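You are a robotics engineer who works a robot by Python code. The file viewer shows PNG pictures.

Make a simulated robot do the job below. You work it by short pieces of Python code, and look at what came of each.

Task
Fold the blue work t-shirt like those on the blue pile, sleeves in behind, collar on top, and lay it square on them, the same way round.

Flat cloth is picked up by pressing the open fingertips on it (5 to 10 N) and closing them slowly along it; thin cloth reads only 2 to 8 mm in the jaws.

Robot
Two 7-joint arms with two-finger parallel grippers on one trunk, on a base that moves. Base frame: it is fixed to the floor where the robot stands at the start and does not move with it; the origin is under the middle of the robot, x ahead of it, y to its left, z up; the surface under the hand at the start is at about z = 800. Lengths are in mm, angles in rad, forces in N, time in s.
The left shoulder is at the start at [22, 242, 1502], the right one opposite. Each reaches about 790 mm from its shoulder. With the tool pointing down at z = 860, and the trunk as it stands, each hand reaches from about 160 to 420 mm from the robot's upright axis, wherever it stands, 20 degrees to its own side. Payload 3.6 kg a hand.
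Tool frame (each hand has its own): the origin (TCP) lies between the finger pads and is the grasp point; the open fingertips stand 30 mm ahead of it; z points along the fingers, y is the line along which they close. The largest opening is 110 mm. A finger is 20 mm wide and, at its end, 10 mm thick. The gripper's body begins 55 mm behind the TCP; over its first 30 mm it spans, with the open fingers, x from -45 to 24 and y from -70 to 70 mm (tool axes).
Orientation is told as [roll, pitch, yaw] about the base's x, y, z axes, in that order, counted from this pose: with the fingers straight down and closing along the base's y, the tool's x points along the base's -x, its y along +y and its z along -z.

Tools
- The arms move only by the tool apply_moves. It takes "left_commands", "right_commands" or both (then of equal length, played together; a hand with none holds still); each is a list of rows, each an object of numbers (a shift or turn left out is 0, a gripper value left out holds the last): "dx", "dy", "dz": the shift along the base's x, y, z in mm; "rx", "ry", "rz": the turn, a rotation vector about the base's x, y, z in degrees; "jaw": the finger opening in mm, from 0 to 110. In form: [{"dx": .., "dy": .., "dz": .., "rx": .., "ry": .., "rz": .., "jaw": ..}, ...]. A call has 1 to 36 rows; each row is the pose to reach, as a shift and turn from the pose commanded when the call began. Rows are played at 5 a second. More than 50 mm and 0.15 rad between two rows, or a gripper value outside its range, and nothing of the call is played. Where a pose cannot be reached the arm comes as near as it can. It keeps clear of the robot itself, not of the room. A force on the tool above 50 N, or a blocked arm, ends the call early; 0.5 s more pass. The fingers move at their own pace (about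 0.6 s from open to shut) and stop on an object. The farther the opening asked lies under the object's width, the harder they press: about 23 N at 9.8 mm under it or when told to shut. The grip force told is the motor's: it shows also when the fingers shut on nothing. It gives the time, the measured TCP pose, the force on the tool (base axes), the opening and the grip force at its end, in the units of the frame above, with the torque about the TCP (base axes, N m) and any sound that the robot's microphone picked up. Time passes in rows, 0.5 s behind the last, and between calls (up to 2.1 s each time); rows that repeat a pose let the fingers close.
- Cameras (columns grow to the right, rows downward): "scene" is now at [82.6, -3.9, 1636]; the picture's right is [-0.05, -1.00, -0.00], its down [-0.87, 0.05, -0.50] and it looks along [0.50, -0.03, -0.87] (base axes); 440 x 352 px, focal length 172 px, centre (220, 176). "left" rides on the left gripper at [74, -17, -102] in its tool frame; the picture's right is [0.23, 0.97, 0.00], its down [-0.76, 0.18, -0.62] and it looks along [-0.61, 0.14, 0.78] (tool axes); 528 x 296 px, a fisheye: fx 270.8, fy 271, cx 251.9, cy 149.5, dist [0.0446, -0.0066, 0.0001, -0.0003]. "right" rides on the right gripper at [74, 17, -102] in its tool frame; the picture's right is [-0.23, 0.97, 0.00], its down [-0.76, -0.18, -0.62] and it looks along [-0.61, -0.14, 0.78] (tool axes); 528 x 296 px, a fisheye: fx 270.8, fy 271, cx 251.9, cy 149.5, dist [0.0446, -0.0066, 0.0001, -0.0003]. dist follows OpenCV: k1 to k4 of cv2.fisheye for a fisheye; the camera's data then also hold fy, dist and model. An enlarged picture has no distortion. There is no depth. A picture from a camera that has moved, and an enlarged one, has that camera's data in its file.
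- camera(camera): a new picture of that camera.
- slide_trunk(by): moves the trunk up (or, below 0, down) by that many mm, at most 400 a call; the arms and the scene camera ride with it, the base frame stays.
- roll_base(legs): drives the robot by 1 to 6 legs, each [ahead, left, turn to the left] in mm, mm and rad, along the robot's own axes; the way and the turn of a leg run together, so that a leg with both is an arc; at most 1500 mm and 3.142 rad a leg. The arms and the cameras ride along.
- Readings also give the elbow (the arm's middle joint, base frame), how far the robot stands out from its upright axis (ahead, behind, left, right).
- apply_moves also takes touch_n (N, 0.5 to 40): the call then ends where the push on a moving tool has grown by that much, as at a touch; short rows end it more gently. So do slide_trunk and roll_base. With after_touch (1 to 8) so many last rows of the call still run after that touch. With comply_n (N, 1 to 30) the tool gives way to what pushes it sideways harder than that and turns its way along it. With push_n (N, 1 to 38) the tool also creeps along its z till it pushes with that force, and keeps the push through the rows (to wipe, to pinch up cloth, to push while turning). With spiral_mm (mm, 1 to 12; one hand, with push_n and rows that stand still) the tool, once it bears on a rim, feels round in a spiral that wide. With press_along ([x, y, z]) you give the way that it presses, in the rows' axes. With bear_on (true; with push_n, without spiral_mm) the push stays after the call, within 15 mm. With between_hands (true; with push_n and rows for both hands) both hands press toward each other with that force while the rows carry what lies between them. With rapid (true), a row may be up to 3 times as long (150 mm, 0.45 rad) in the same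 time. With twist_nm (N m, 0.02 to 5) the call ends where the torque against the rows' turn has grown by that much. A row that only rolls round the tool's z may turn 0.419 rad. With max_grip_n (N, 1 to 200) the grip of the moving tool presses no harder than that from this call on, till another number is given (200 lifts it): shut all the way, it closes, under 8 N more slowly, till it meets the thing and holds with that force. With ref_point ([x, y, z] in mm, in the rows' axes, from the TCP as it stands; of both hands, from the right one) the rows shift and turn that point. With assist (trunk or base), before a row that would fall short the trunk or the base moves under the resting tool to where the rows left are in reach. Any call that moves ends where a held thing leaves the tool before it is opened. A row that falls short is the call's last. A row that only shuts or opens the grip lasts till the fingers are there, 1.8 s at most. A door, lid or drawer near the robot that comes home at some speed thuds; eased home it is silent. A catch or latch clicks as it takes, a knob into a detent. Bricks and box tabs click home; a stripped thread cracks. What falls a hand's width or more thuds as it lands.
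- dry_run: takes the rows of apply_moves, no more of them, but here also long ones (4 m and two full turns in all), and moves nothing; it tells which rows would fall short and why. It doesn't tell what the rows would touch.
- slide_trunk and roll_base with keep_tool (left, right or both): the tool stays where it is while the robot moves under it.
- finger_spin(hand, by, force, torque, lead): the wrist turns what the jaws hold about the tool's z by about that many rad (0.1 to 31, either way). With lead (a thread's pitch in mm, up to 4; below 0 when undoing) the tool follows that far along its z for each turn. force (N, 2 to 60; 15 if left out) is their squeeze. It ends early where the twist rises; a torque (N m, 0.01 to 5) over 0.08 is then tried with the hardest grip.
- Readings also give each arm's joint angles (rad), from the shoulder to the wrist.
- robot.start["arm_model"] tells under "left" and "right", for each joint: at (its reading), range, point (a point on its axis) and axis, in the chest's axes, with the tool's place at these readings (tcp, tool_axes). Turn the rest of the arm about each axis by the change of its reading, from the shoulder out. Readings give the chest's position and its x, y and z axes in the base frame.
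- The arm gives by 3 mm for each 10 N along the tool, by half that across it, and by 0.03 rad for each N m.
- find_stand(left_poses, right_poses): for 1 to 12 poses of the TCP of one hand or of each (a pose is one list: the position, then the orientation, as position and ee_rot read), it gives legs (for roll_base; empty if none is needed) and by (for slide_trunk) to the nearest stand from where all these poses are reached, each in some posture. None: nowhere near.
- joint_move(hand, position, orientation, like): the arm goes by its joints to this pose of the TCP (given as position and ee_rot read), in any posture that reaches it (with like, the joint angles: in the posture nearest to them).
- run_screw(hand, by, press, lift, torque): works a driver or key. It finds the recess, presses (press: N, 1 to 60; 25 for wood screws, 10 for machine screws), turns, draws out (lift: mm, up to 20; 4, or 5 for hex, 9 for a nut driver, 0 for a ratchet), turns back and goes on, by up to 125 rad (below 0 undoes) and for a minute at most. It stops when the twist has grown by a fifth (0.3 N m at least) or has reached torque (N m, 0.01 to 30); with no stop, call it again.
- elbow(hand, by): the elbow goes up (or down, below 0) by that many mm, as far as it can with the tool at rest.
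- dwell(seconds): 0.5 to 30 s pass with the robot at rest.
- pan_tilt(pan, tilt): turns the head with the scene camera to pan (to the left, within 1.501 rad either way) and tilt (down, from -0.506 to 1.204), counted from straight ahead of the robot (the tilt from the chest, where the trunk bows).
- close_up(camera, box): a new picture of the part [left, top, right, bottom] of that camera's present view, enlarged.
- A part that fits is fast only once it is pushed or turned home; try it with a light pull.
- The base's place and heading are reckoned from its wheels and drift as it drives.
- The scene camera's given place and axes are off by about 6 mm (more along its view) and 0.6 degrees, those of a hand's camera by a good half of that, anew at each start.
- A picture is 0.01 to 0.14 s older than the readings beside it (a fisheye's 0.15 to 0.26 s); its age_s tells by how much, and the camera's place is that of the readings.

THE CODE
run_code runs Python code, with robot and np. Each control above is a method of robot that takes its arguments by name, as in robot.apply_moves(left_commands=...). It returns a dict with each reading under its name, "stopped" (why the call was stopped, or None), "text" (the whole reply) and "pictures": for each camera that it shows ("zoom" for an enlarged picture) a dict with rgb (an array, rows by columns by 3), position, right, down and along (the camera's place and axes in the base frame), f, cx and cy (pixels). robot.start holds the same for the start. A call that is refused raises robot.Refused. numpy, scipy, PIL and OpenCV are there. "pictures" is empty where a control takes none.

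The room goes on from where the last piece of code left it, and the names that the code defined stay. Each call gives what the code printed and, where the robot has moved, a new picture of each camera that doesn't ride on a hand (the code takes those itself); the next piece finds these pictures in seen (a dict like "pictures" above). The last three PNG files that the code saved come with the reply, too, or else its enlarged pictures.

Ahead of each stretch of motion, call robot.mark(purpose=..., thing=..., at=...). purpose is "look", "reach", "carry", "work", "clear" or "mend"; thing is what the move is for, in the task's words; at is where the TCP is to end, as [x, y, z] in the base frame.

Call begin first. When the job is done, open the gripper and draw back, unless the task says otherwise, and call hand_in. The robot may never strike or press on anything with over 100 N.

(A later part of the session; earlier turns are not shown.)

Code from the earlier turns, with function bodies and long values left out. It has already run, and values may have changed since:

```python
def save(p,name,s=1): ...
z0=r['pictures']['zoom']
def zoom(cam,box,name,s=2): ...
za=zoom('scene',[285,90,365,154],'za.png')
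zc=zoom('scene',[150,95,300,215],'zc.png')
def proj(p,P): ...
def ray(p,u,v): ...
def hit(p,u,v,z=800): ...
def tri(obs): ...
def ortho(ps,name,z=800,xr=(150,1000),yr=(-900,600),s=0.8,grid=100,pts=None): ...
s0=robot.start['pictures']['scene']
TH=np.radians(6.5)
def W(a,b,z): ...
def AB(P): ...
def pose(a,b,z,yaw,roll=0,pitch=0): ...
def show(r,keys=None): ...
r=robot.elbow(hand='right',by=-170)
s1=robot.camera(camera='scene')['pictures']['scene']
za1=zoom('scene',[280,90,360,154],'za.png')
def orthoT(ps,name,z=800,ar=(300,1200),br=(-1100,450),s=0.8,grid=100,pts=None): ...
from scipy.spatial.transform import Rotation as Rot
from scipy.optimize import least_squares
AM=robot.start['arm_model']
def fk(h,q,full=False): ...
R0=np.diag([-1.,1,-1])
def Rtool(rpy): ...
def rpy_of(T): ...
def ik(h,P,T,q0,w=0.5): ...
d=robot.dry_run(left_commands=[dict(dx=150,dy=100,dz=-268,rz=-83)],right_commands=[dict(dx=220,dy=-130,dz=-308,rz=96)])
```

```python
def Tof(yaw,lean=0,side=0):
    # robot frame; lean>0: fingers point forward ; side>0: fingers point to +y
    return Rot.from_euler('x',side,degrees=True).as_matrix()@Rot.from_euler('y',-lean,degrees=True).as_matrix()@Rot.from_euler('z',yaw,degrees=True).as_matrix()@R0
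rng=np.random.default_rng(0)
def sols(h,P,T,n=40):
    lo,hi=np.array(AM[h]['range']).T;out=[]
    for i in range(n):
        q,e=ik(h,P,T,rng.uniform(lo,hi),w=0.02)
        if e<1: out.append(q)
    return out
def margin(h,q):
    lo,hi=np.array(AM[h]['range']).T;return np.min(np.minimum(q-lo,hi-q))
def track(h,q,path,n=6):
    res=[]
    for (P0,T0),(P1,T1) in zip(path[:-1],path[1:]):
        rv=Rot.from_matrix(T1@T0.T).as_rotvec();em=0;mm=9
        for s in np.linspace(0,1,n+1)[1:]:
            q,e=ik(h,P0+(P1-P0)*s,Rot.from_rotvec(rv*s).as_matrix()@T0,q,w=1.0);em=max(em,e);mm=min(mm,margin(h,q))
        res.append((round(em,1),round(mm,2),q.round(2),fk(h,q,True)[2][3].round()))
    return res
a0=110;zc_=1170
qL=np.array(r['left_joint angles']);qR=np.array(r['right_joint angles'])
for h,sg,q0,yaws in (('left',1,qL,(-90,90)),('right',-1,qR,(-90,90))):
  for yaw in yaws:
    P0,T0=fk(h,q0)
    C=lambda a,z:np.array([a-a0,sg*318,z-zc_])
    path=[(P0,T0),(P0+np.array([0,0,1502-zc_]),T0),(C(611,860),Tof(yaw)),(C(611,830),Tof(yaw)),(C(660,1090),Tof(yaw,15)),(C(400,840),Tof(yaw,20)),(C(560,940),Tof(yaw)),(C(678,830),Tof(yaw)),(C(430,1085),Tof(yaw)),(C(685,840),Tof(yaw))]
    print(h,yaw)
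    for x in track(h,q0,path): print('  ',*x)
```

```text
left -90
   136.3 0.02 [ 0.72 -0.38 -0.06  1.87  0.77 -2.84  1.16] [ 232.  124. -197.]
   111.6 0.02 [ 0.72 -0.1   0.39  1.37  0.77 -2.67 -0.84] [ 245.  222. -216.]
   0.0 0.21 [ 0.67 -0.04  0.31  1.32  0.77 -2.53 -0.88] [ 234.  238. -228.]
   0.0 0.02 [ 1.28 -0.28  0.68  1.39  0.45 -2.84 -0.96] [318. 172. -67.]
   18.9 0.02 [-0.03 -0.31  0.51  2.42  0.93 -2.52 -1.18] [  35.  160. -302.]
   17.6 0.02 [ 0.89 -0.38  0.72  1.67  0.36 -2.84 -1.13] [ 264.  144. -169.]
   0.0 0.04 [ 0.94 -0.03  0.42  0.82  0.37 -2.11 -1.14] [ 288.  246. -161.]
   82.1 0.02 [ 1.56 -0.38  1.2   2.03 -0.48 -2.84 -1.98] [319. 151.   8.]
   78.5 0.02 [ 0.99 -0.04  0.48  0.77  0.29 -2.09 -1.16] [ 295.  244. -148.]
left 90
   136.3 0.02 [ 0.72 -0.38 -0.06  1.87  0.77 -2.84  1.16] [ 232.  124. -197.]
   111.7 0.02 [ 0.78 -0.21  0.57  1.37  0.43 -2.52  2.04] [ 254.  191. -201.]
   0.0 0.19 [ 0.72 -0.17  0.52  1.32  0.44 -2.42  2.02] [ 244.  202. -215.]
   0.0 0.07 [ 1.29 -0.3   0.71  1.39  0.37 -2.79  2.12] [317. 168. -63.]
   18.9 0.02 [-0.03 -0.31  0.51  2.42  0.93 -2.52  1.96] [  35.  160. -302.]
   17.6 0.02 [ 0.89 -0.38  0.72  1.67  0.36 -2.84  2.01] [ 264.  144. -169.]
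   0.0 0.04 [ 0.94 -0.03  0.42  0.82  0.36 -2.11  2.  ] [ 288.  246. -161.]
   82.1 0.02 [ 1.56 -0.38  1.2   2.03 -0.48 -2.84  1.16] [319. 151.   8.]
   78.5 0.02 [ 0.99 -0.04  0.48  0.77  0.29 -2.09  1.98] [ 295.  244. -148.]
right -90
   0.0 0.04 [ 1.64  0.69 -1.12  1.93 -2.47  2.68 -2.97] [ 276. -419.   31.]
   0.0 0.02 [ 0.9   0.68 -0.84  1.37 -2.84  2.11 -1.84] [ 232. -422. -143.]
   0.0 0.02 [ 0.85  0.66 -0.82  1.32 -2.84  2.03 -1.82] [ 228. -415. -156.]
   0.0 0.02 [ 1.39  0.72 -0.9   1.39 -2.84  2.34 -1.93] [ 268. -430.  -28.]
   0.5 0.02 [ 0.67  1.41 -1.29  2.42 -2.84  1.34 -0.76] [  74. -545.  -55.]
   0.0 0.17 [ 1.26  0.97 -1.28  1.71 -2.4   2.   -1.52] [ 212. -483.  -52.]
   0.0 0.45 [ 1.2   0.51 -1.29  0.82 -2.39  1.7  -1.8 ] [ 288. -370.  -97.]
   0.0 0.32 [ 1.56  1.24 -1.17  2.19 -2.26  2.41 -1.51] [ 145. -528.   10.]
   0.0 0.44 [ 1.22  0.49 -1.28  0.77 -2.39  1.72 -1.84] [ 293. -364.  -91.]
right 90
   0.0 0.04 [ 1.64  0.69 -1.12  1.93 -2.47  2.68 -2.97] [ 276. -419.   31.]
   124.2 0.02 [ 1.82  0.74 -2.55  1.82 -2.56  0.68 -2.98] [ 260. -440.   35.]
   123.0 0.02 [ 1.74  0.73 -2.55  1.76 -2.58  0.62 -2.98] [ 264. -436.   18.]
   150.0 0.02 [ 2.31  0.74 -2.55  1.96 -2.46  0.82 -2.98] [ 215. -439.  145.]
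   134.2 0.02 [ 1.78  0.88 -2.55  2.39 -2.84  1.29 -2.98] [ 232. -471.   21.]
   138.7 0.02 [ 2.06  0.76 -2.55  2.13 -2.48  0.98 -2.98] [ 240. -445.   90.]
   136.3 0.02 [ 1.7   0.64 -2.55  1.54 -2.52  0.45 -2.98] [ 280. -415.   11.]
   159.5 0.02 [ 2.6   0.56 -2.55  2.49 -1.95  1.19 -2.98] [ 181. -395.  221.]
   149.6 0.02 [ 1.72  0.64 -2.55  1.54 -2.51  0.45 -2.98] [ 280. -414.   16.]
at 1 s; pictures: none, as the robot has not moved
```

```python
def ik2(h,P,T,q0,w=1.0,wl=6):
    lo,hi=np.array(AM[h]['range']).T
    def f(q):
        p,t=fk(h,q);m=np.minimum(q-lo,hi-q)
        return np.r_[p-P,200*Rot.from_matrix(t@T.T).as_rotvec(),w*(q-q0),wl*np.maximum(0,0.5-m)]
    s=least_squares(f,np.clip(q0,lo+.03,hi-.03),bounds=(lo+.02,hi-.02))
    return s.x,np.linalg.norm(s.fun[:6])
def track(h,q,path,n=5):
    res=[]
    for (P0,T0),(P1,T1) in zip(path[:-1],path[1:]):
        rv=Rot.from_matrix(T1@T0.T).as_rotvec();em=0;mm=9
        for s in np.linspace(0,1,n+1)[1:]:
            q,e=ik2(h,P0+(P1-P0)*s,Rot.from_rotvec(rv*s).as_matrix()@T0,q);em=max(em,e);mm=min(mm,margin(h,q))
        res.append((round(em,1),round(mm,2),q.round(2),fk(h,q,True)[2][3].round()))
    return res
zc_=1190
for h,sg in (('left',1),('right',-1)):
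  for yaw in (-90,90):
    C=lambda a,z:np.array([a-a0,sg*318,z-zc_])
    path=[(C(611,860),Tof(yaw)),(C(611,830),Tof(yaw)),(C(660,1090),Tof(yaw,15)),(C(400,840),Tof(yaw,20)),(C(560,940),Tof(yaw)),(C(678,830),Tof(yaw)),(C(430,1085),Tof(yaw)),(C(685,840),Tof(yaw))]
    S=[]
    for q in sols(h,*path[0],n=25):
        q,e=ik2(h,*path[0],q,w=0.05)
        if all(np.abs(q-s).max()>0.9 for s in S): S.append(q)
    print(h,yaw)
    for q in S:
        t=track(h,q,path)
        print('  ',q.round(2),'elbow',fk(h,q,True)[2][3].round(),'err',max(x[0] for x in t),'margin',[x[1] for x in t])
```

```text
left -90
   [ 0.64  0.28 -0.12  1.34  2.43  2.56  0.59] elbow [ 224.  324. -223.] err 82.7 margin [np.float64(0.33), np.float64(0.05), np.float64(0.05), np.float64(0.02), np.float64(0.08), np.float64(0.02), np.float64(0.02)]
   [ 1.67 -0.36  2.24  1.34 -1.53 -1.16 -2.11] elbow [319. 152.  12.] err 59.1 margin [np.float64(0.04), np.float64(0.02), np.float64(0.02), np.float64(0.02), np.float64(0.02), np.float64(0.02), np.float64(0.02)]
   [ 1.16  0.78 -1.35  1.34 -2.36  1.72  1.59] elbow [243. 441. -92.] err 3.3 margin [np.float64(0.5), np.float64(0.5), np.float64(0.02), np.float64(0.22), np.float64(0.6), np.float64(0.3), np.float64(0.46)]
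   [ 0.8   0.61 -0.68  1.34  1.63 -2.16 -0.43] elbow [ 226.  405. -169.] err 0.1 margin [np.float64(0.72), np.float64(0.5), np.float64(0.13), np.float64(0.22), np.float64(0.7), np.float64(0.3), np.float64(0.46)]
   [ 1.67 -0.37  2.24  1.34  0.98  1.16  0.4 ] elbow [319. 152.  12.] err 6.1 margin [np.float64(0.04), np.float64(0.02), np.float64(0.02), np.float64(0.02), np.float64(0.02), np.float64(0.02), np.float64(0.02)]
left 90
   [ 1.16  0.78 -1.35  1.34 -2.36  1.72 -1.55] elbow [243. 441. -92.] err 3.3 margin [np.float64(0.5), np.float64(0.5), np.float64(0.02), np.float64(0.22), np.float64(0.6), np.float64(0.3), np.float64(0.46)]
   [ 1.57  0.74 -2.05  1.34  2.06 -1.3   2.5 ] elbow [267. 433. -13.] err 1.1 margin [np.float64(0.51), np.float64(0.43), np.float64(0.02), np.float64(0.02), np.float64(0.38), np.float64(0.02), np.float64(0.09)]
   [ 0.65  0.29 -0.13  1.34  2.45  2.55 -2.53] elbow [ 223.  326. -222.] err 103.2 margin [np.float64(0.33), np.float64(0.05), np.float64(0.05), np.float64(0.02), np.float64(0.08), np.float64(0.02), np.float64(0.02)]
right -90
   [ 0.68 -0.05  0.33  1.34  0.78 -2.58  2.28] elbow [ 237. -234. -225.] err 1.1 margin [np.float64(0.29), np.float64(0.25), np.float64(0.02), np.float64(0.02), np.float64(0.38), np.float64(0.02), np.float64(0.09)]
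   [ 1.58  0.74 -2.07  1.34 -1.8   1.29 -1.36] elbow [ 268. -432.  -12.] err 3.3 margin [np.float64(0.5), np.float64(0.51), np.float64(0.02), np.float64(0.22), np.float64(0.6), np.float64(0.3), np.float64(0.46)]
   [ 1.57  0.74 -2.05  1.34  2.06 -1.3   2.5 ] elbow [ 267. -433.  -13.] err 1.1 margin [np.float64(0.51), np.float64(0.43), np.float64(0.02), np.float64(0.02), np.float64(0.38), np.float64(0.02), np.float64(0.09)]
   [ 1.67 -0.36  2.24  1.34 -1.53 -1.16  1.03] elbow [ 319. -152.   12.] err 5.9 margin [np.float64(0.04), np.float64(0.02), np.float64(0.02), np.float64(0.02), np.float64(0.02), np.float64(0.02), np.float64(0.02)]
   [ 0.65  0.29 -0.13  1.34  2.45  2.55 -2.53] elbow [ 223. -326. -222.] err 103.1 margin [np.float64(0.33), np.float64(0.05), np.float64(0.05), np.float64(0.02), np.float64(0.08), np.float64(0.02), np.float64(0.02)]
right 90
   [ 1.43  0.78 -1.81  1.34 -2.01  1.45  1.73] elbow [ 258. -440.  -41.] err 3.3 margin [np.float64(0.76), np.float64(0.77), np.float64(0.02), np.float64(0.22), np.float64(0.6), np.float64(0.3), np.float64(0.46)]
   [ 1.58  0.74 -2.07  1.34  2.06 -1.29 -0.64] elbow [ 268. -432.  -12.] err 0.1 margin [np.float64(0.5), np.float64(0.51), np.float64(0.14), np.float64(0.22), np.float64(0.68), np.float64(0.3), np.float64(0.46)]
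   [ 0.75  0.55 -0.56  1.34  1.59 -2.25 -0.43] elbow [ 224. -392. -183.] err 0.1 margin [np.float64(0.64), np.float64(0.5), np.float64(0.14), np.float64(0.22), np.float64(0.7), np.float64(0.3), np.float64(0.46)]
   [ 1.67 -0.36  2.24  1.34  0.98  1.16  0.4 ] elbow [ 319. -152.   12.] err 5.8 margin [np.float64(0.04), np.float64(0.02), np.float64(0.02), np.float64(0.02), np.float64(0.02), np.float64(0.02), np.float64(0.02)]
   [ 0.68 -0.05  0.33  1.34  1.83  2.58  0.19] elbow [ 237. -234. -225.] err 82.4 margin [np.float64(0.29), np.float64(0.05), np.float64(0.05), np.float64(0.02), np.float64(0.08), np.float64(0.02), np.float64(0.02)]
   [ 1.67 -0.36  2.24  1.34 -1.53 -1.16 -2.11] elbow [ 319. -152.   12.] err 58.9 margin [np.float64(0.04), np.float64(0.02), np.float64(0.02), np.float64(0.02), np.float64(0.02), np.float64(0.02), np.float64(0.02)]
at 1 s; pictures: none, as the robot has not moved
```

```python
zc_=1190
PL=np.array([500,318,920-zc_]);PR=np.array([500,-318,920-zc_])
ql,e1=ik2('left',PL,Tof(-90),np.array([0.95,0.7,-0.8,1.4,1.63,-2.16,-0.43]),w=0.3)
qr,e2=ik2('right',PR,Tof(-90),np.array([1.16,0.78,-1.2,1.4,-2.36,1.9,-1.55]),w=0.3)
print(ql.round(2),e1,qr.round(2),e2)
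robot.mark(purpose='reach',thing='blue work t-shirt',at=[500,318,1232])
r=robot.joint_move(hand='left',position=[500,318,1232],orientation=[0,0,-np.pi/2],like=[float(x) for x in ql]);print(r['stopped'])
robot.mark(purpose='reach',thing='blue work t-shirt',at=[500,-318,1232])
r=robot.joint_move(hand='right',position=[500,-318,1232],orientation=[0,0,-np.pi/2],like=[float(x) for x in qr])
print(r['text'])
s2=robot.camera(camera='scene')['pictures']['scene']
za2=zoom('scene',[275,90,365,162],'za.png')
zc2=zoom('scene',[150,95,300,215],'zc.png')
r2=robot.camera(camera='right')['pictures']['right']; save(r2,'r0.png',2)
l2=robot.camera(camera='left')['pictures']['left']
```

```text
[ 0.97  0.71 -0.84  1.42  1.87 -2.23 -0.29] 0.0002468960360485294 [ 1.27  0.82 -1.35  1.42 -2.36  1.86 -1.58] 0.00015385190641253077
None
time_s: 5.5
left_position: [500.1, 317.9, 1231.9]
left_ee_rot: [0.002, 0.003, -1.569]
left_contact_force: [-0.1, 0.1, 0.0]
left_moment: [-0.01, -0.01, 0.0]
left_grip_width: 110.1
left_grip_force: 0.0
left_joint angles: [0.974, 0.724, -0.85, 1.44, 1.873, -2.222, -0.278]
left_elbow: [236.9, 432.0, 1377.1]
right_position: [499.3, -318.2, 1231.9]
right_ee_rot: [0.002, 0.003, -1.572]
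right_contact_force: [0.0, 0.0, 0.0]
right_moment: [0.0, 0.0, 0.0]
right_grip_width: 110.1
right_grip_force: 0.0
right_joint angles: [1.293, 0.841, -1.388, 1.443, -2.328, 1.831, -1.555]
right_elbow: [243.9, -455.0, 1443.1]
trunk travel left (down, up): [-615.0, 148.0]
robot x, y, heading: [0.1, -2.1, -0.002]
stands out: [570.0, 270.0, 510.0, 530.0]
chest position: [2.5, -0.0, 1501.3]
chest axes: [[1.0, 0.0, -0.0059], [0.0, 1.0, 0.0001], [0.0059, -0.0001, 1.0]]
head pan, tilt: [-0.054, 1.049]
at 6 s; pictures: scene, za.png, zc.png, r0.png
```

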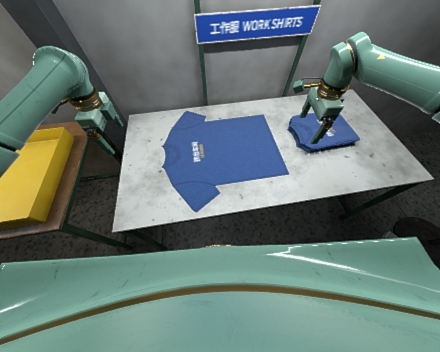

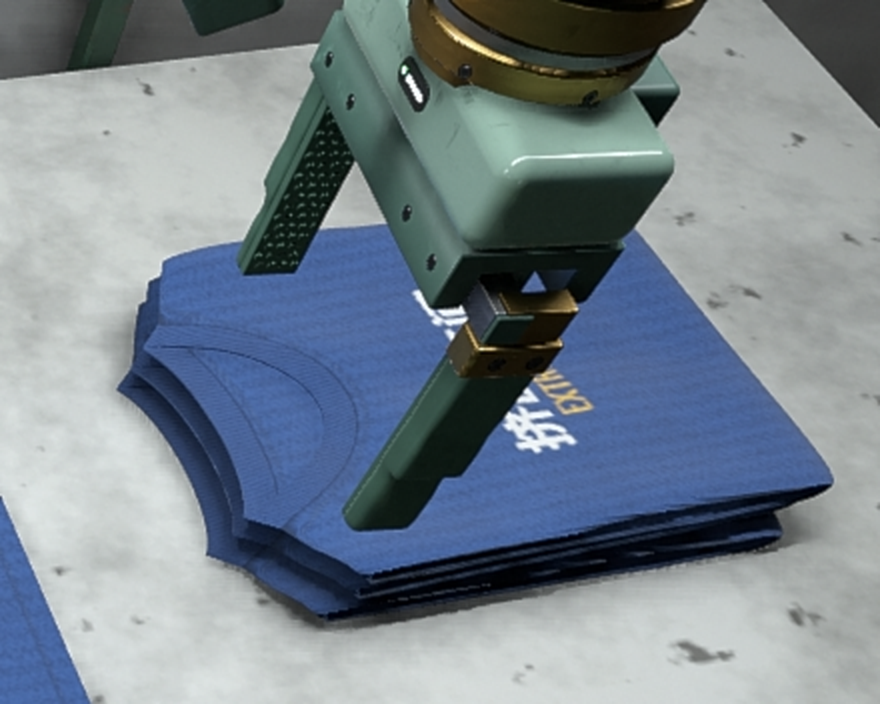

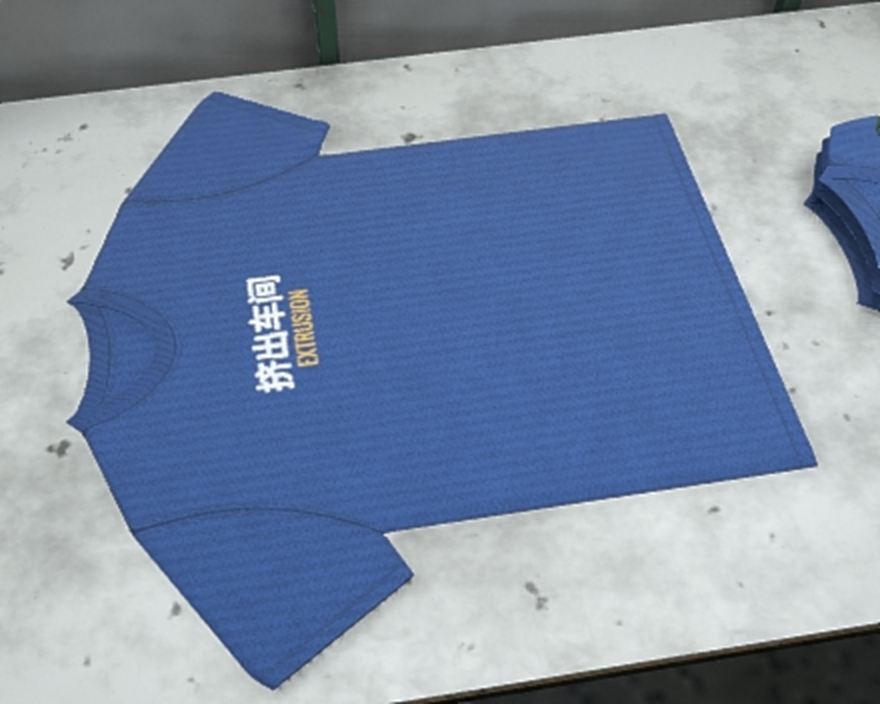

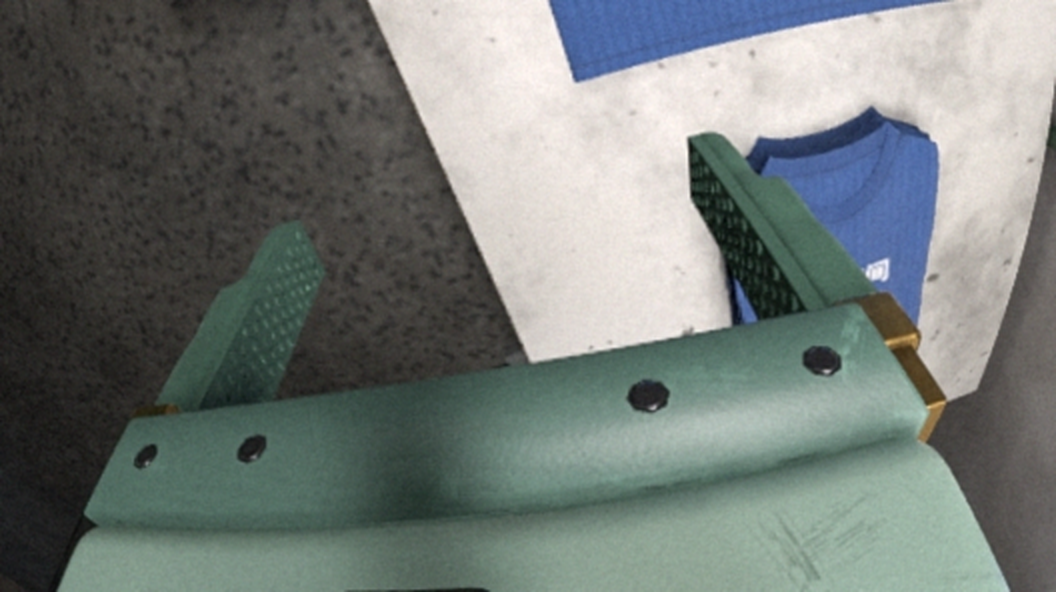

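```python
orthoT([s2,zc2],'o3.png',z=802,ar=(300,1200),br=(-600,350),s=1.2,grid=50)
orthoT([s2,za2],'o1.png',z=842,ar=(550,1000),br=(-1050,-500),s=2,grid=50)
zr2=zoom('right',[350,40,490,170],'zr.png',1.6)
```

```text
at 6 s; pictures: o3.png, o1.png, zr.png
```

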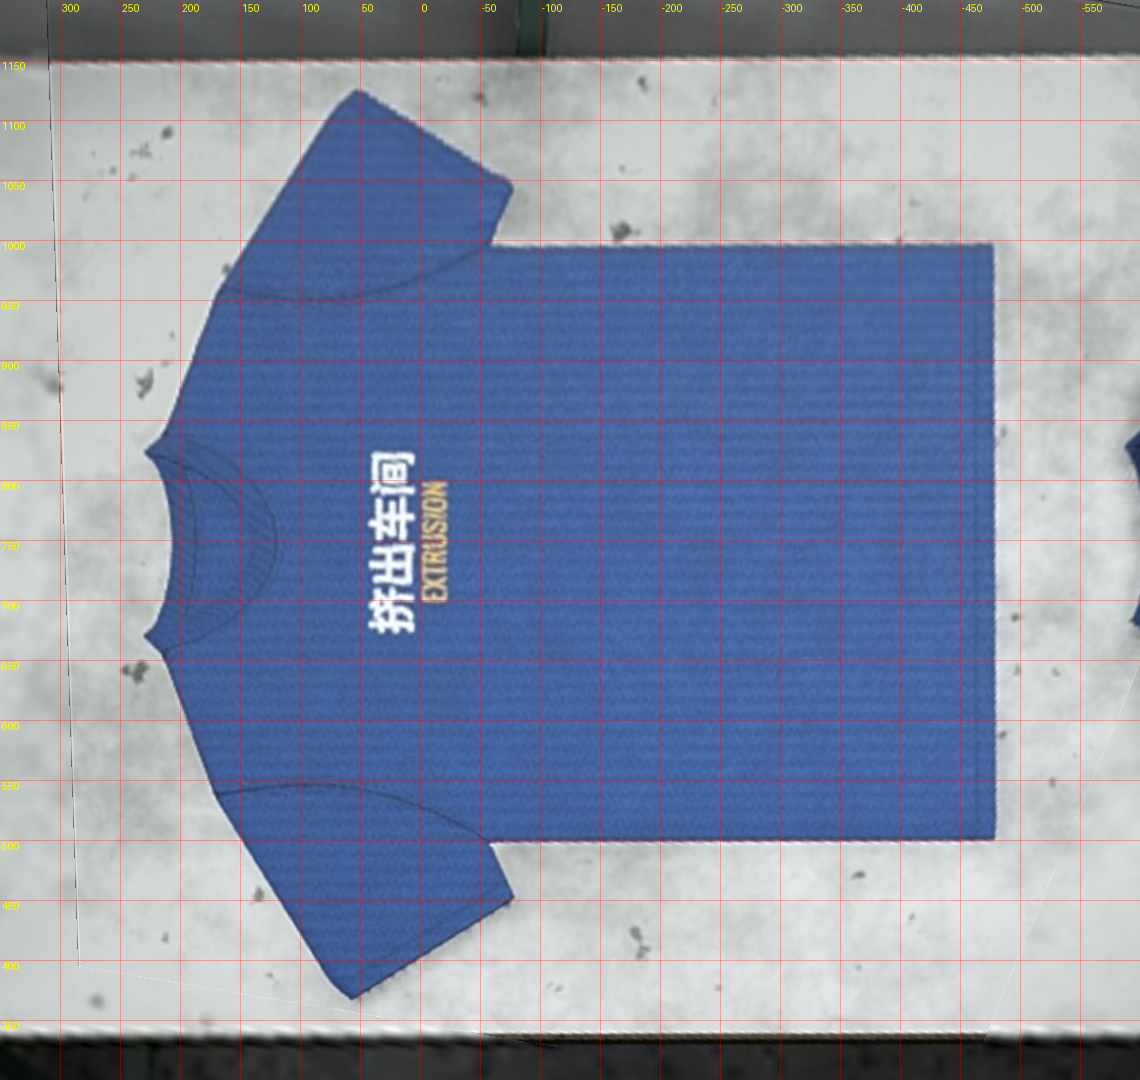

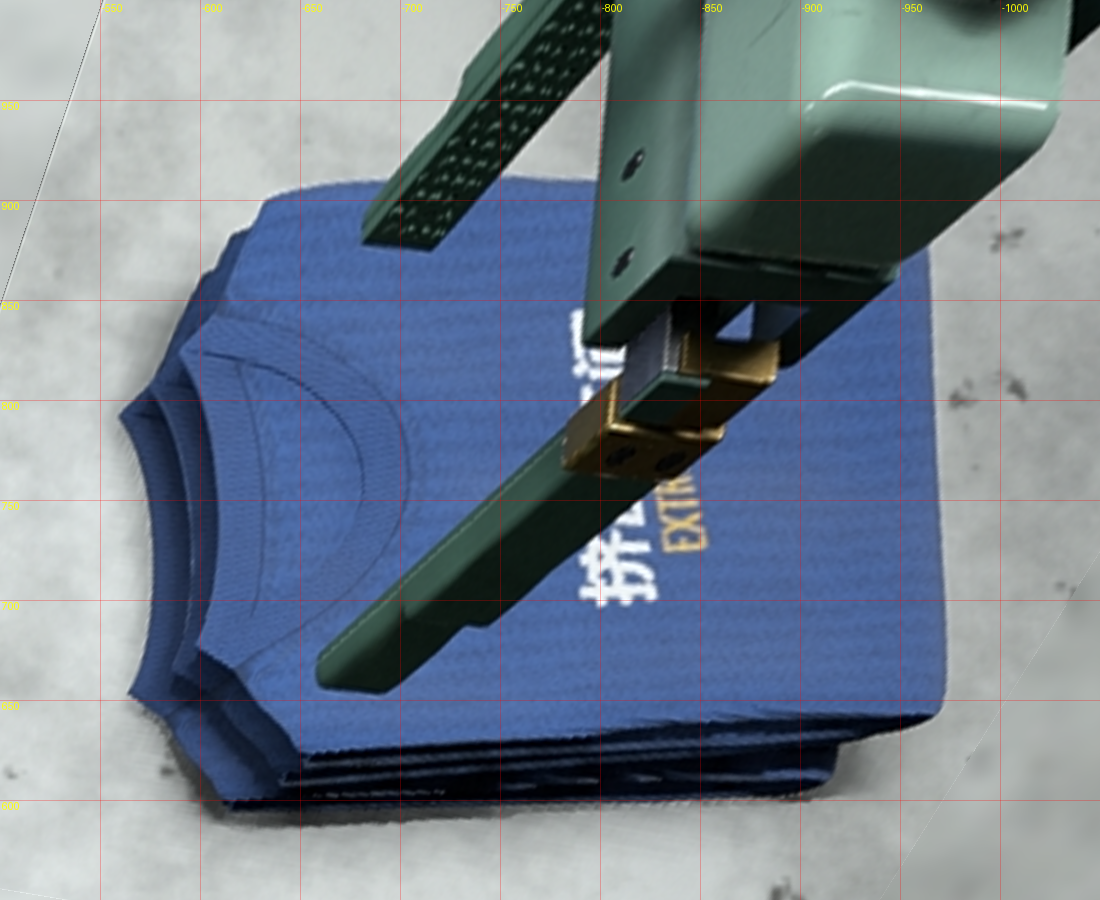

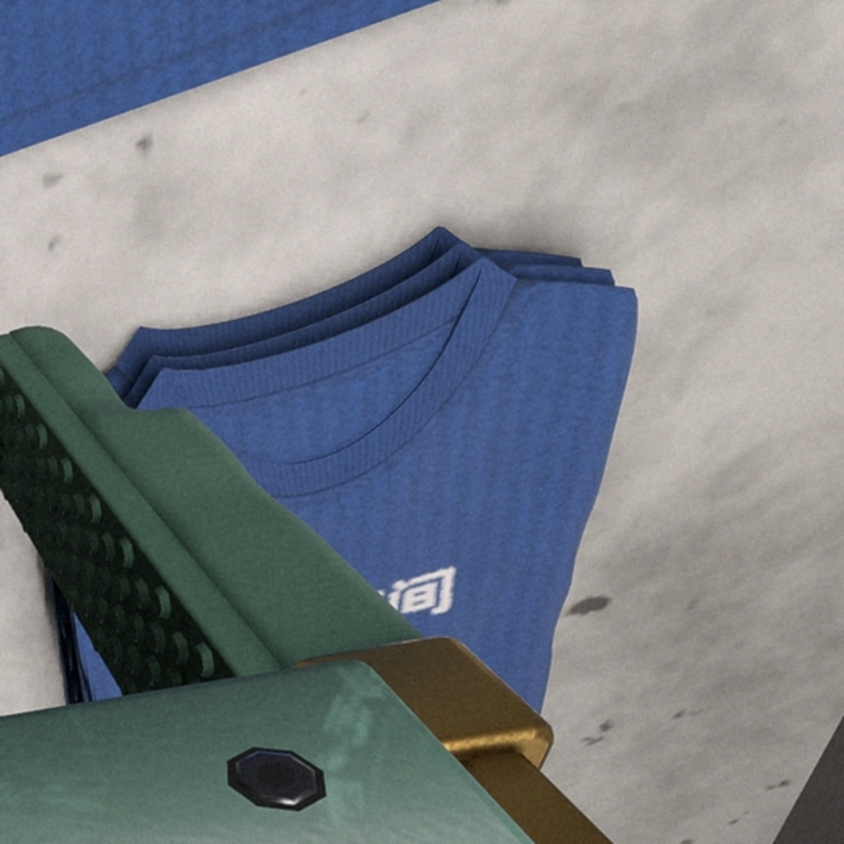

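```python
print(zr2['rgb'].shape)
for n,(a,b) in dict(farneck=((144,347),(482,258)),nearneck=((245,518),(160,369)),farsh=((163,261),(635,290)),farneck_bottom=((118,389),(440,227)),nearneck_bottom=((207,555),(140,327)),print_corner=((413,291),(454,568)),spot=((30,0),(0,0))).items():
    if n=='spot': continue
    X,e=tri([(za2,a[0]/2,a[1]/2),(zr2,b[0]/1.6,b[1]/1.6)]);print(n,AB(X).round(1),np.round(e,1))
# table point: near hem corner
X,e=tri([(zc2,817/2,465/2),(r2,576/2,81/2)]);print('hem',AB(X).round(1),e)
print(AB(hit(r2,576/2,81/2,802)),AB(hit(zc2,817/2,465/2,802)))
orthoT([r2],'o1.png',z=802,ar=(300,1000),br=(-900,-300),s=1.4,grid=50)
orthoT([l2],'o2.png',z=802,ar=(200,1100),br=(-400,400),s=1.2,grid=50)
```

```text
(528, 528, 3)
farneck [ 810.7 -573.1  859.9] [4.8 4.8]
nearneck [ 674.3 -588.8  846.4] [5.7 5.7]
farsh [ 873.6 -607.3  869.8] [4.2 4.2]
farneck_bottom [ 818.7 -574.3  815.5] [5. 5.]
nearneck_bottom [ 679.5 -582.4  807.3] [5.7 5.7]
print_corner [ 840.8 -779.3  843.4] [4.5 4.5]
hem [ 500.2 -468.   808.5] [6.756432406376026, 6.756432406376045]
[ 503.52170788 -463.70443979  802.        ] [ 501.19519805 -478.28764525  802.        ]
at 6 s; pictures: o1.png, o2.png
```

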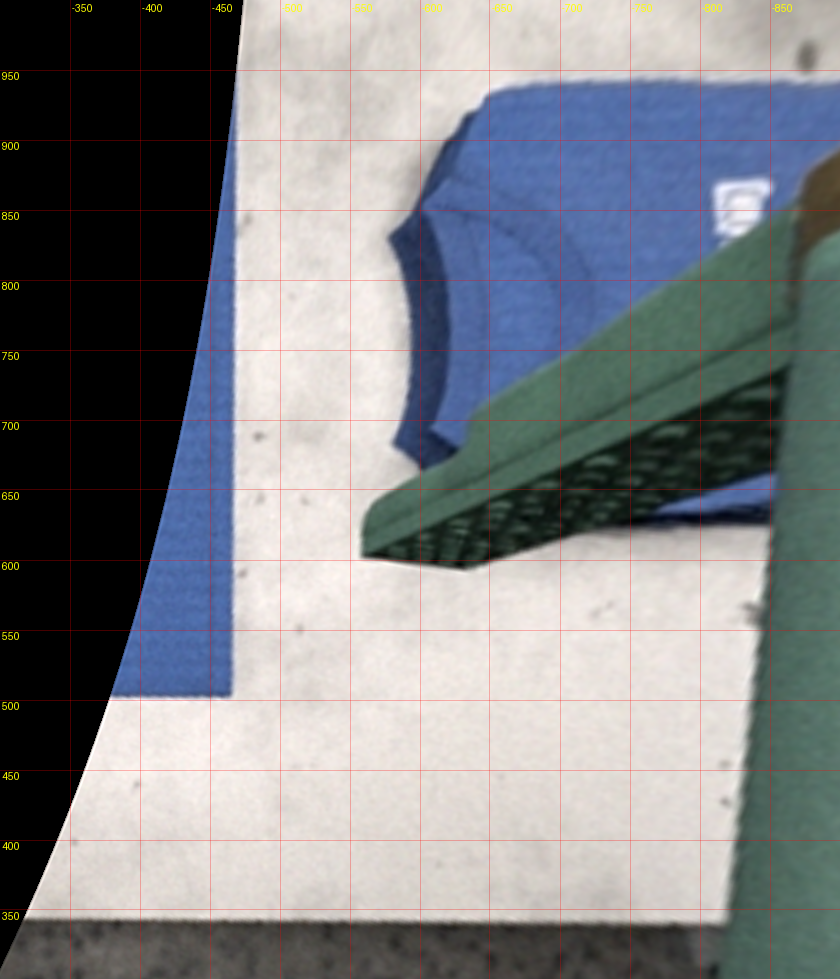

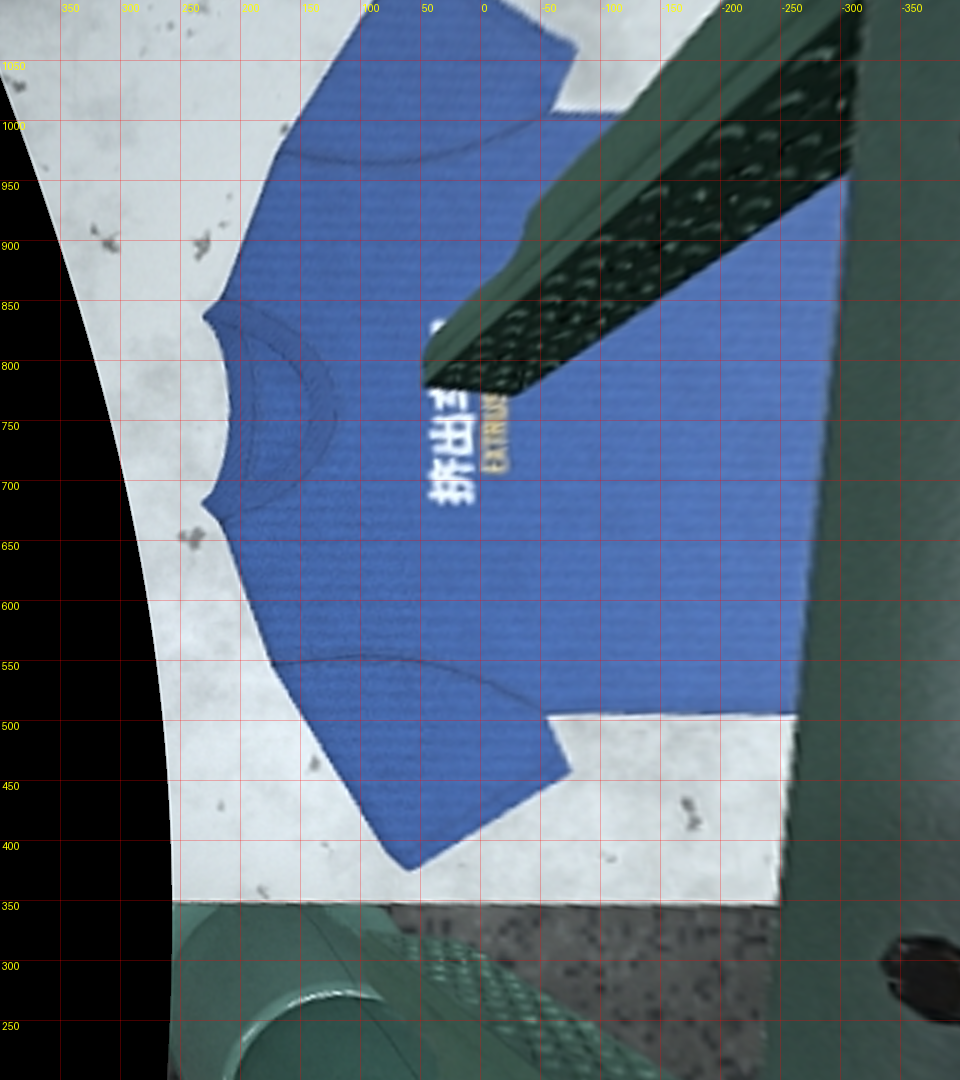

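```python
robot.mark(purpose='reach',thing='blue work t-shirt',at=[500,318,922])
r=robot.slide_trunk(by=-310)
print(r['text'])
l3=robot.camera(camera='left')['pictures']['left']; save(l3,'l0.png',2)
r3=robot.camera(camera='right')['pictures']['right']; save(r3,'r0.png',2)
```

```text
time_s: 10.0
left_position: [500.7, 318.1, 921.9]
left_ee_rot: [-0.002, -0.002, -1.572]
left_contact_force: [0.0, 0.0, 0.1]
left_moment: [0.0, 0.0, 0.0]
left_grip_width: 110.1
left_grip_force: 0.1
left_joint angles: [1.194, 0.929, -1.094, 1.686, 1.953, -2.026, -0.223]
left_elbow: [257.9, 476.0, 1098.1]
right_position: [499.2, -318.5, 921.9]
right_ee_rot: [0.002, 0.002, -1.572]
right_contact_force: [0.2, -0.3, 0.2]
right_moment: [0.05, 0.02, 0.01]
right_grip_width: 110.1
right_grip_force: 0.1
right_joint angles: [1.499, 0.983, -1.524, 1.696, -2.244, 1.749, -1.389]
right_elbow: [263.8, -484.9, 1149.0]
trunk travel left (down, up): [-305.0, 458.0]
robot x, y, heading: [0.1, -2.1, -0.002]
stands out: [570.0, 270.0, 550.0, 550.0]
chest position: [51.7, -0.1, 1192.4]
chest axes: [[0.9897, 0.0, -0.143], [0.0, 1.0, 0.0001], [0.143, -0.0001, 0.9897]]
head pan, tilt: [-0.054, 1.049]
at 10 s; pictures: scene, l0.png, r0.png
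```

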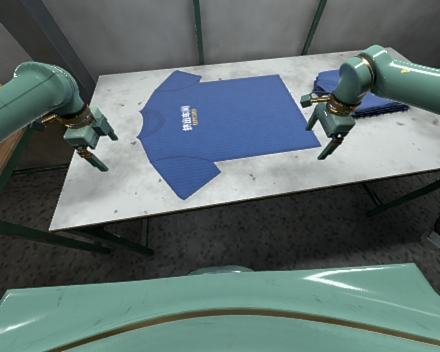

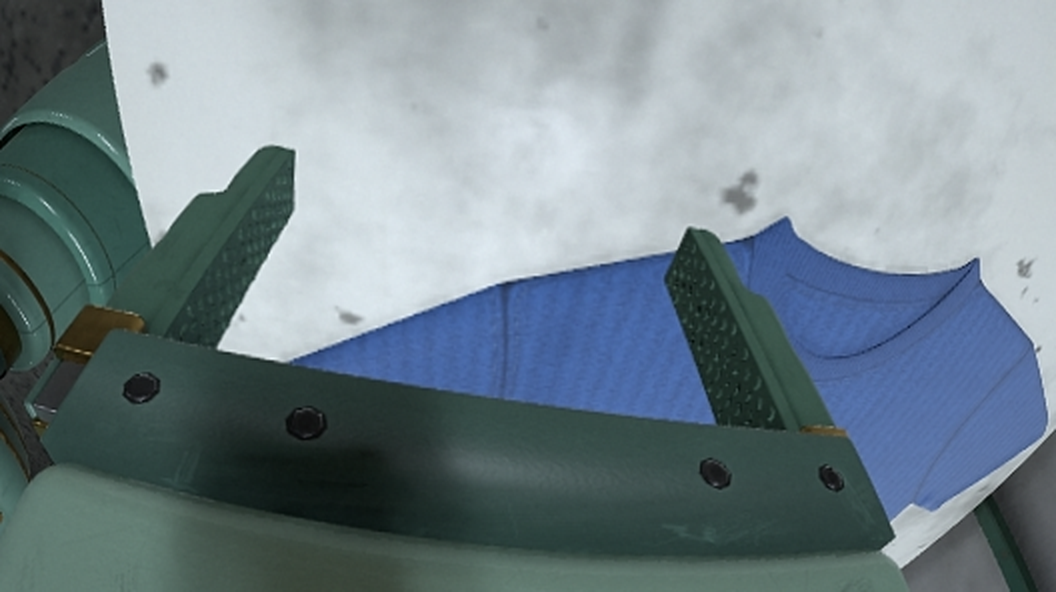

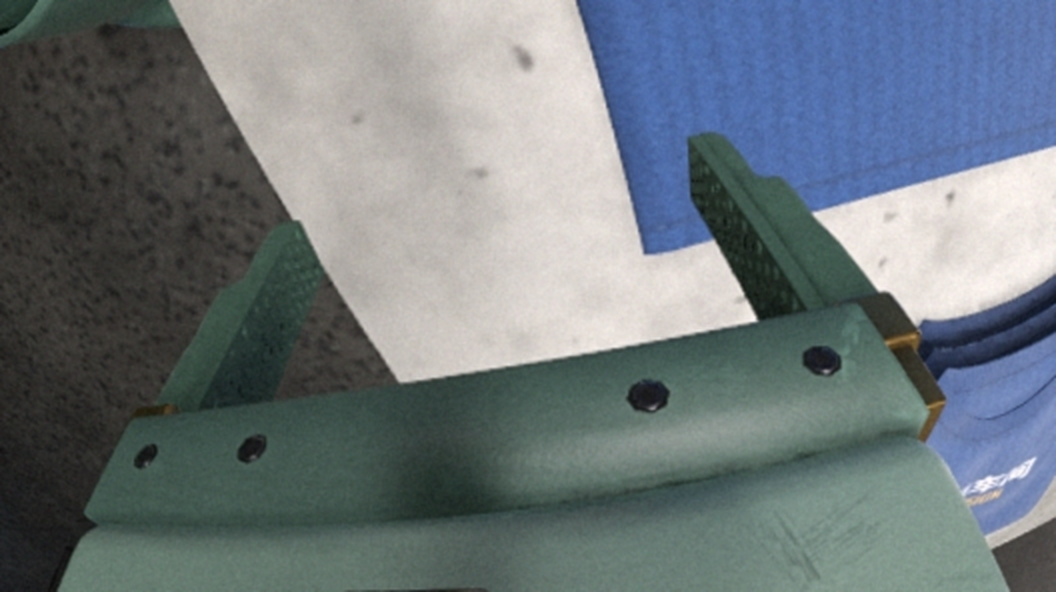

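```python
s3=seen['scene']
print(s3['position'])
for z in (300,400,500,600,700,750,800): print(z,hit(s3,220,266,z).round())
def hity(p,u,v,y):
    w=ray(p,u,v); o=np.array(p['position']); return o+w*(y-o[1])/w[1]
for (u,v) in [(0,255),(50,330),(30,370),(0,165),(100,260),(0,120),(130,165),(100,45),(145,250)]:
    print((u,v),[hity(l3,u/2,v/2,y).round() for y in (0,80,140)])
zz=zoom('left',[0,0,130,260],'za.png',1.6)
zz2=zoom('scene',[170,230,270,310],'zb.png',1.6)
zz3=zoom('right',[0,0,130,100],'zc.png',1.6)
```

```text
[ 146.2   -3.8 1324.2]
300 [188.  -6. 300.]
400 [184.  -6. 400.]
500 [180.  -6. 500.]
600 [176.  -5. 600.]
700 [171.  -5. 700.]
750 [169.  -5. 750.]
800 [167.  -5. 800.]
(0, 255) [array([-57.,   0., 614.]), array([ 54.,  80., 698.]), array([136., 140., 760.])]
(50, 330) [array([ 99.,   0., 706.]), array([178.,  80., 771.]), array([237., 140., 819.])]
(30, 370) [array([111.,   0., 760.]), array([187.,  80., 814.]), array([244., 140., 854.])]
(0, 165) [array([-246.,    0.,  414.]), array([-97.,  80., 539.]), array([ 14., 140., 632.])]
(100, 260) [array([ 89.,   0., 585.]), array([169.,  80., 675.]), array([230., 140., 742.])]
(0, 120) [array([-402.,    0.,  259.]), array([-221.,   80.,  415.]), array([-86., 140., 532.])]
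(130, 165) [array([ -9.,   0., 361.]), array([ 92.,  80., 496.]), array([167., 140., 598.])]
(100, 45) [array([-515.,    0., -234.]), array([-311.,   80.,   22.]), array([-158.,  140.,  215.])]
(145, 250) [array([135.,   0., 552.]), array([206.,  80., 648.]), array([259., 140., 720.])]
at 10 s; pictures: za.png, zb.png, zc.png
```

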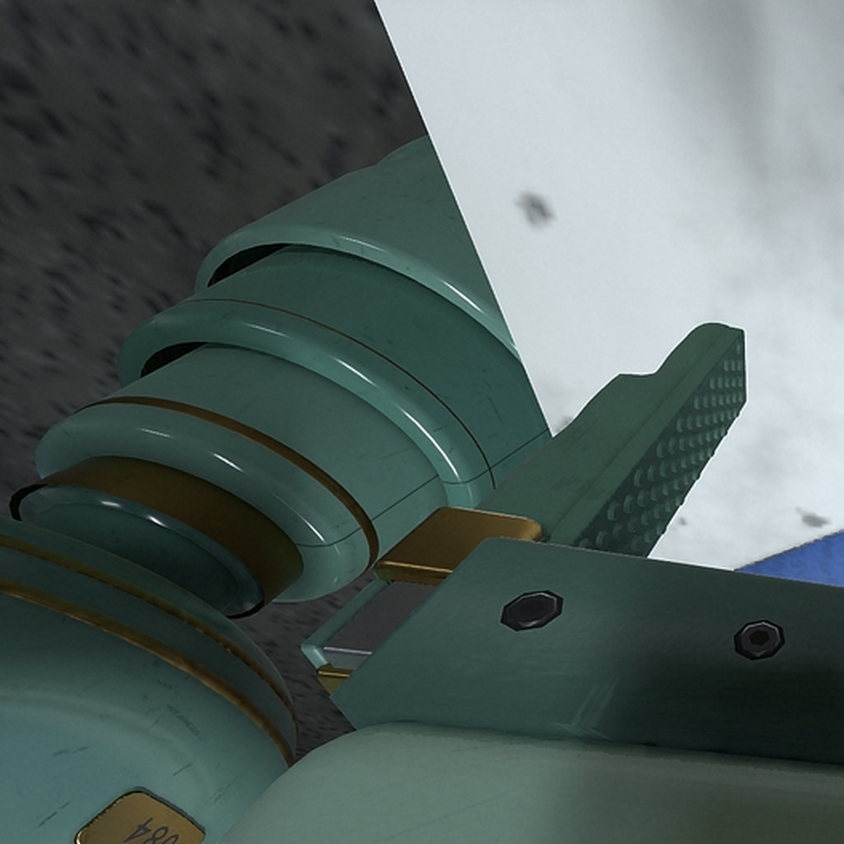

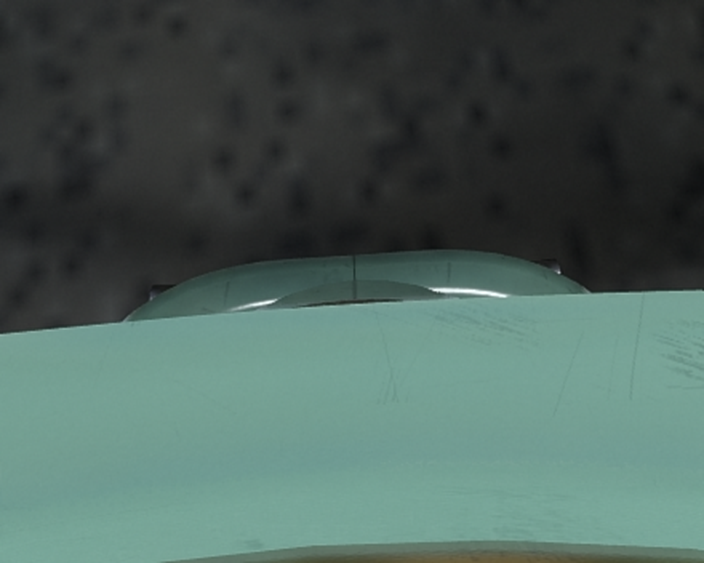

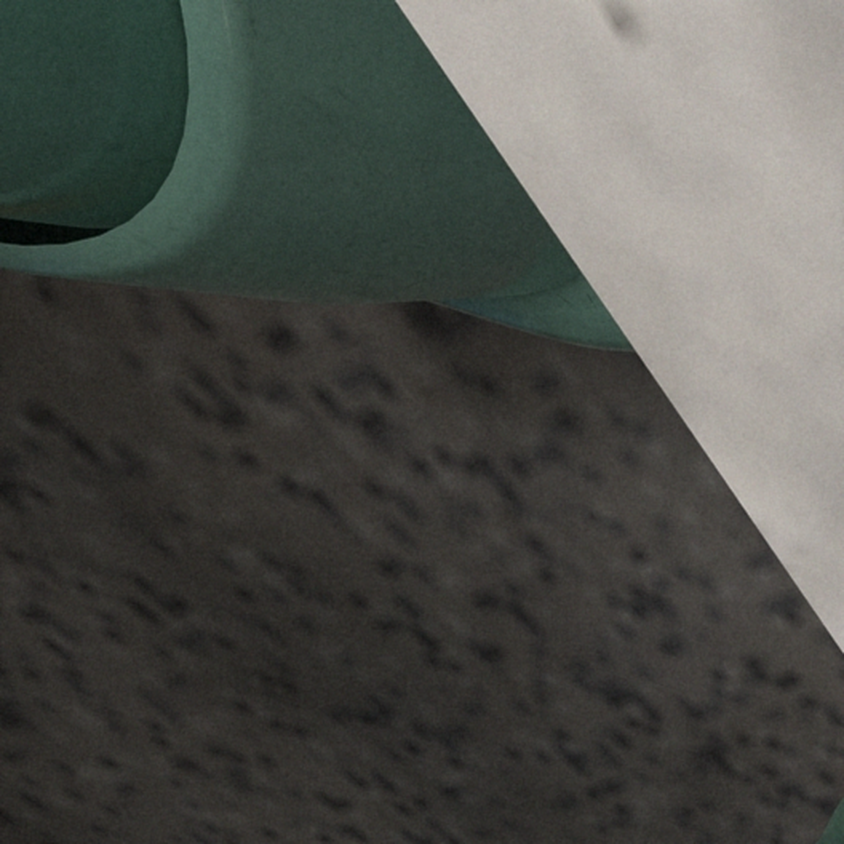

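```python
def leg_to(r,a,b,th=TH):
    x,y,h=r['robot x, y, heading'];t=W(a,b,0)[:2]-np.array([x,y])
    d=np.array([[np.cos(h),np.sin(h)],[-np.sin(h),np.cos(h)]])@t;q=th-h
    if abs(q)>1e-4:
        V=np.array([[np.sin(q)/q,-(1-np.cos(q))/q],[(1-np.cos(q))/q,np.sin(q)/q]]);d=np.linalg.solve(V,d)
    return [float(d[0]),float(d[1]),float(q)]
lg=leg_to(r,72,-137);print(lg)
robot.mark(purpose='reach',thing='blue work t-shirt',at=[float(v) for v in W(572,181,922)])
r=robot.roll_base(legs=[lg])
print(r['text'])
l4=robot.camera(camera='left')['pictures']['left']
r4=robot.camera(camera='right')['pictures']['right']
s4=robot.camera(camera='scene')['pictures']['scene']
print(AB(r['left_position']),AB(r['right_position']))
orthoT([l4],'o1.png',z=802,ar=(350,900),br=(-100,350),s=2,grid=50)
orthoT([r4],'o2.png',z=802,ar=(350,900),br=(-700,-250),s=2,grid=50)
zc4=zoom('scene',[90,50,350,258],'zc.png')
orthoT([s4,zc4],'o3.png',z=802,ar=(300,1200),br=(-600,350),s=1.2,grid=50)
```

```text
[79.84521638912143, -130.5882579958151, 0.11544640137963143]
time_s: 11.9
left_position: [549.2, 247.1, 921.4]
left_ee_rot: [-0.003, 0.0, -1.456]
left_contact_force: [0.3, 0.0, -0.1]
left_moment: [0.0, 0.04, 0.0]
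left_grip_width: 110.1
left_grip_force: 0.0
left_joint angles: [1.192, 0.927, -1.093, 1.686, 1.951, -2.026, -0.225]
left_elbow: [290.1, 375.9, 1098.0]
right_position: [621.8, -384.4, 921.0]
right_ee_rot: [0.002, 0.002, -1.455]
right_contact_force: [-0.2, 0.0, 0.1]
right_moment: [0.0, -0.03, 0.0]
right_grip_width: 110.1
right_grip_force: 0.1
right_joint angles: [1.499, 0.981, -1.524, 1.695, -2.244, 1.749, -1.389]
right_elbow: [408.0, -576.8, 1149.0]
trunk travel left (down, up): [-306.0, 458.0]
robot x, y, heading: [87.8, -126.0, 0.115]
stands out: [570.0, 320.0, 550.0, 550.0]
chest position: [140.4, -120.7, 1192.2]
chest axes: [[0.983, 0.115, -0.1434], [-0.1161, 0.9932, 0.0004], [0.1424, 0.0162, 0.9897]]
head pan, tilt: [-0.054, 1.049]
[573.64217726 183.34040054 921.4       ] [ 574.28766449 -452.31877964  921.        ]
at 12 s; pictures: scene, o2.png, zc.png, o3.png
```

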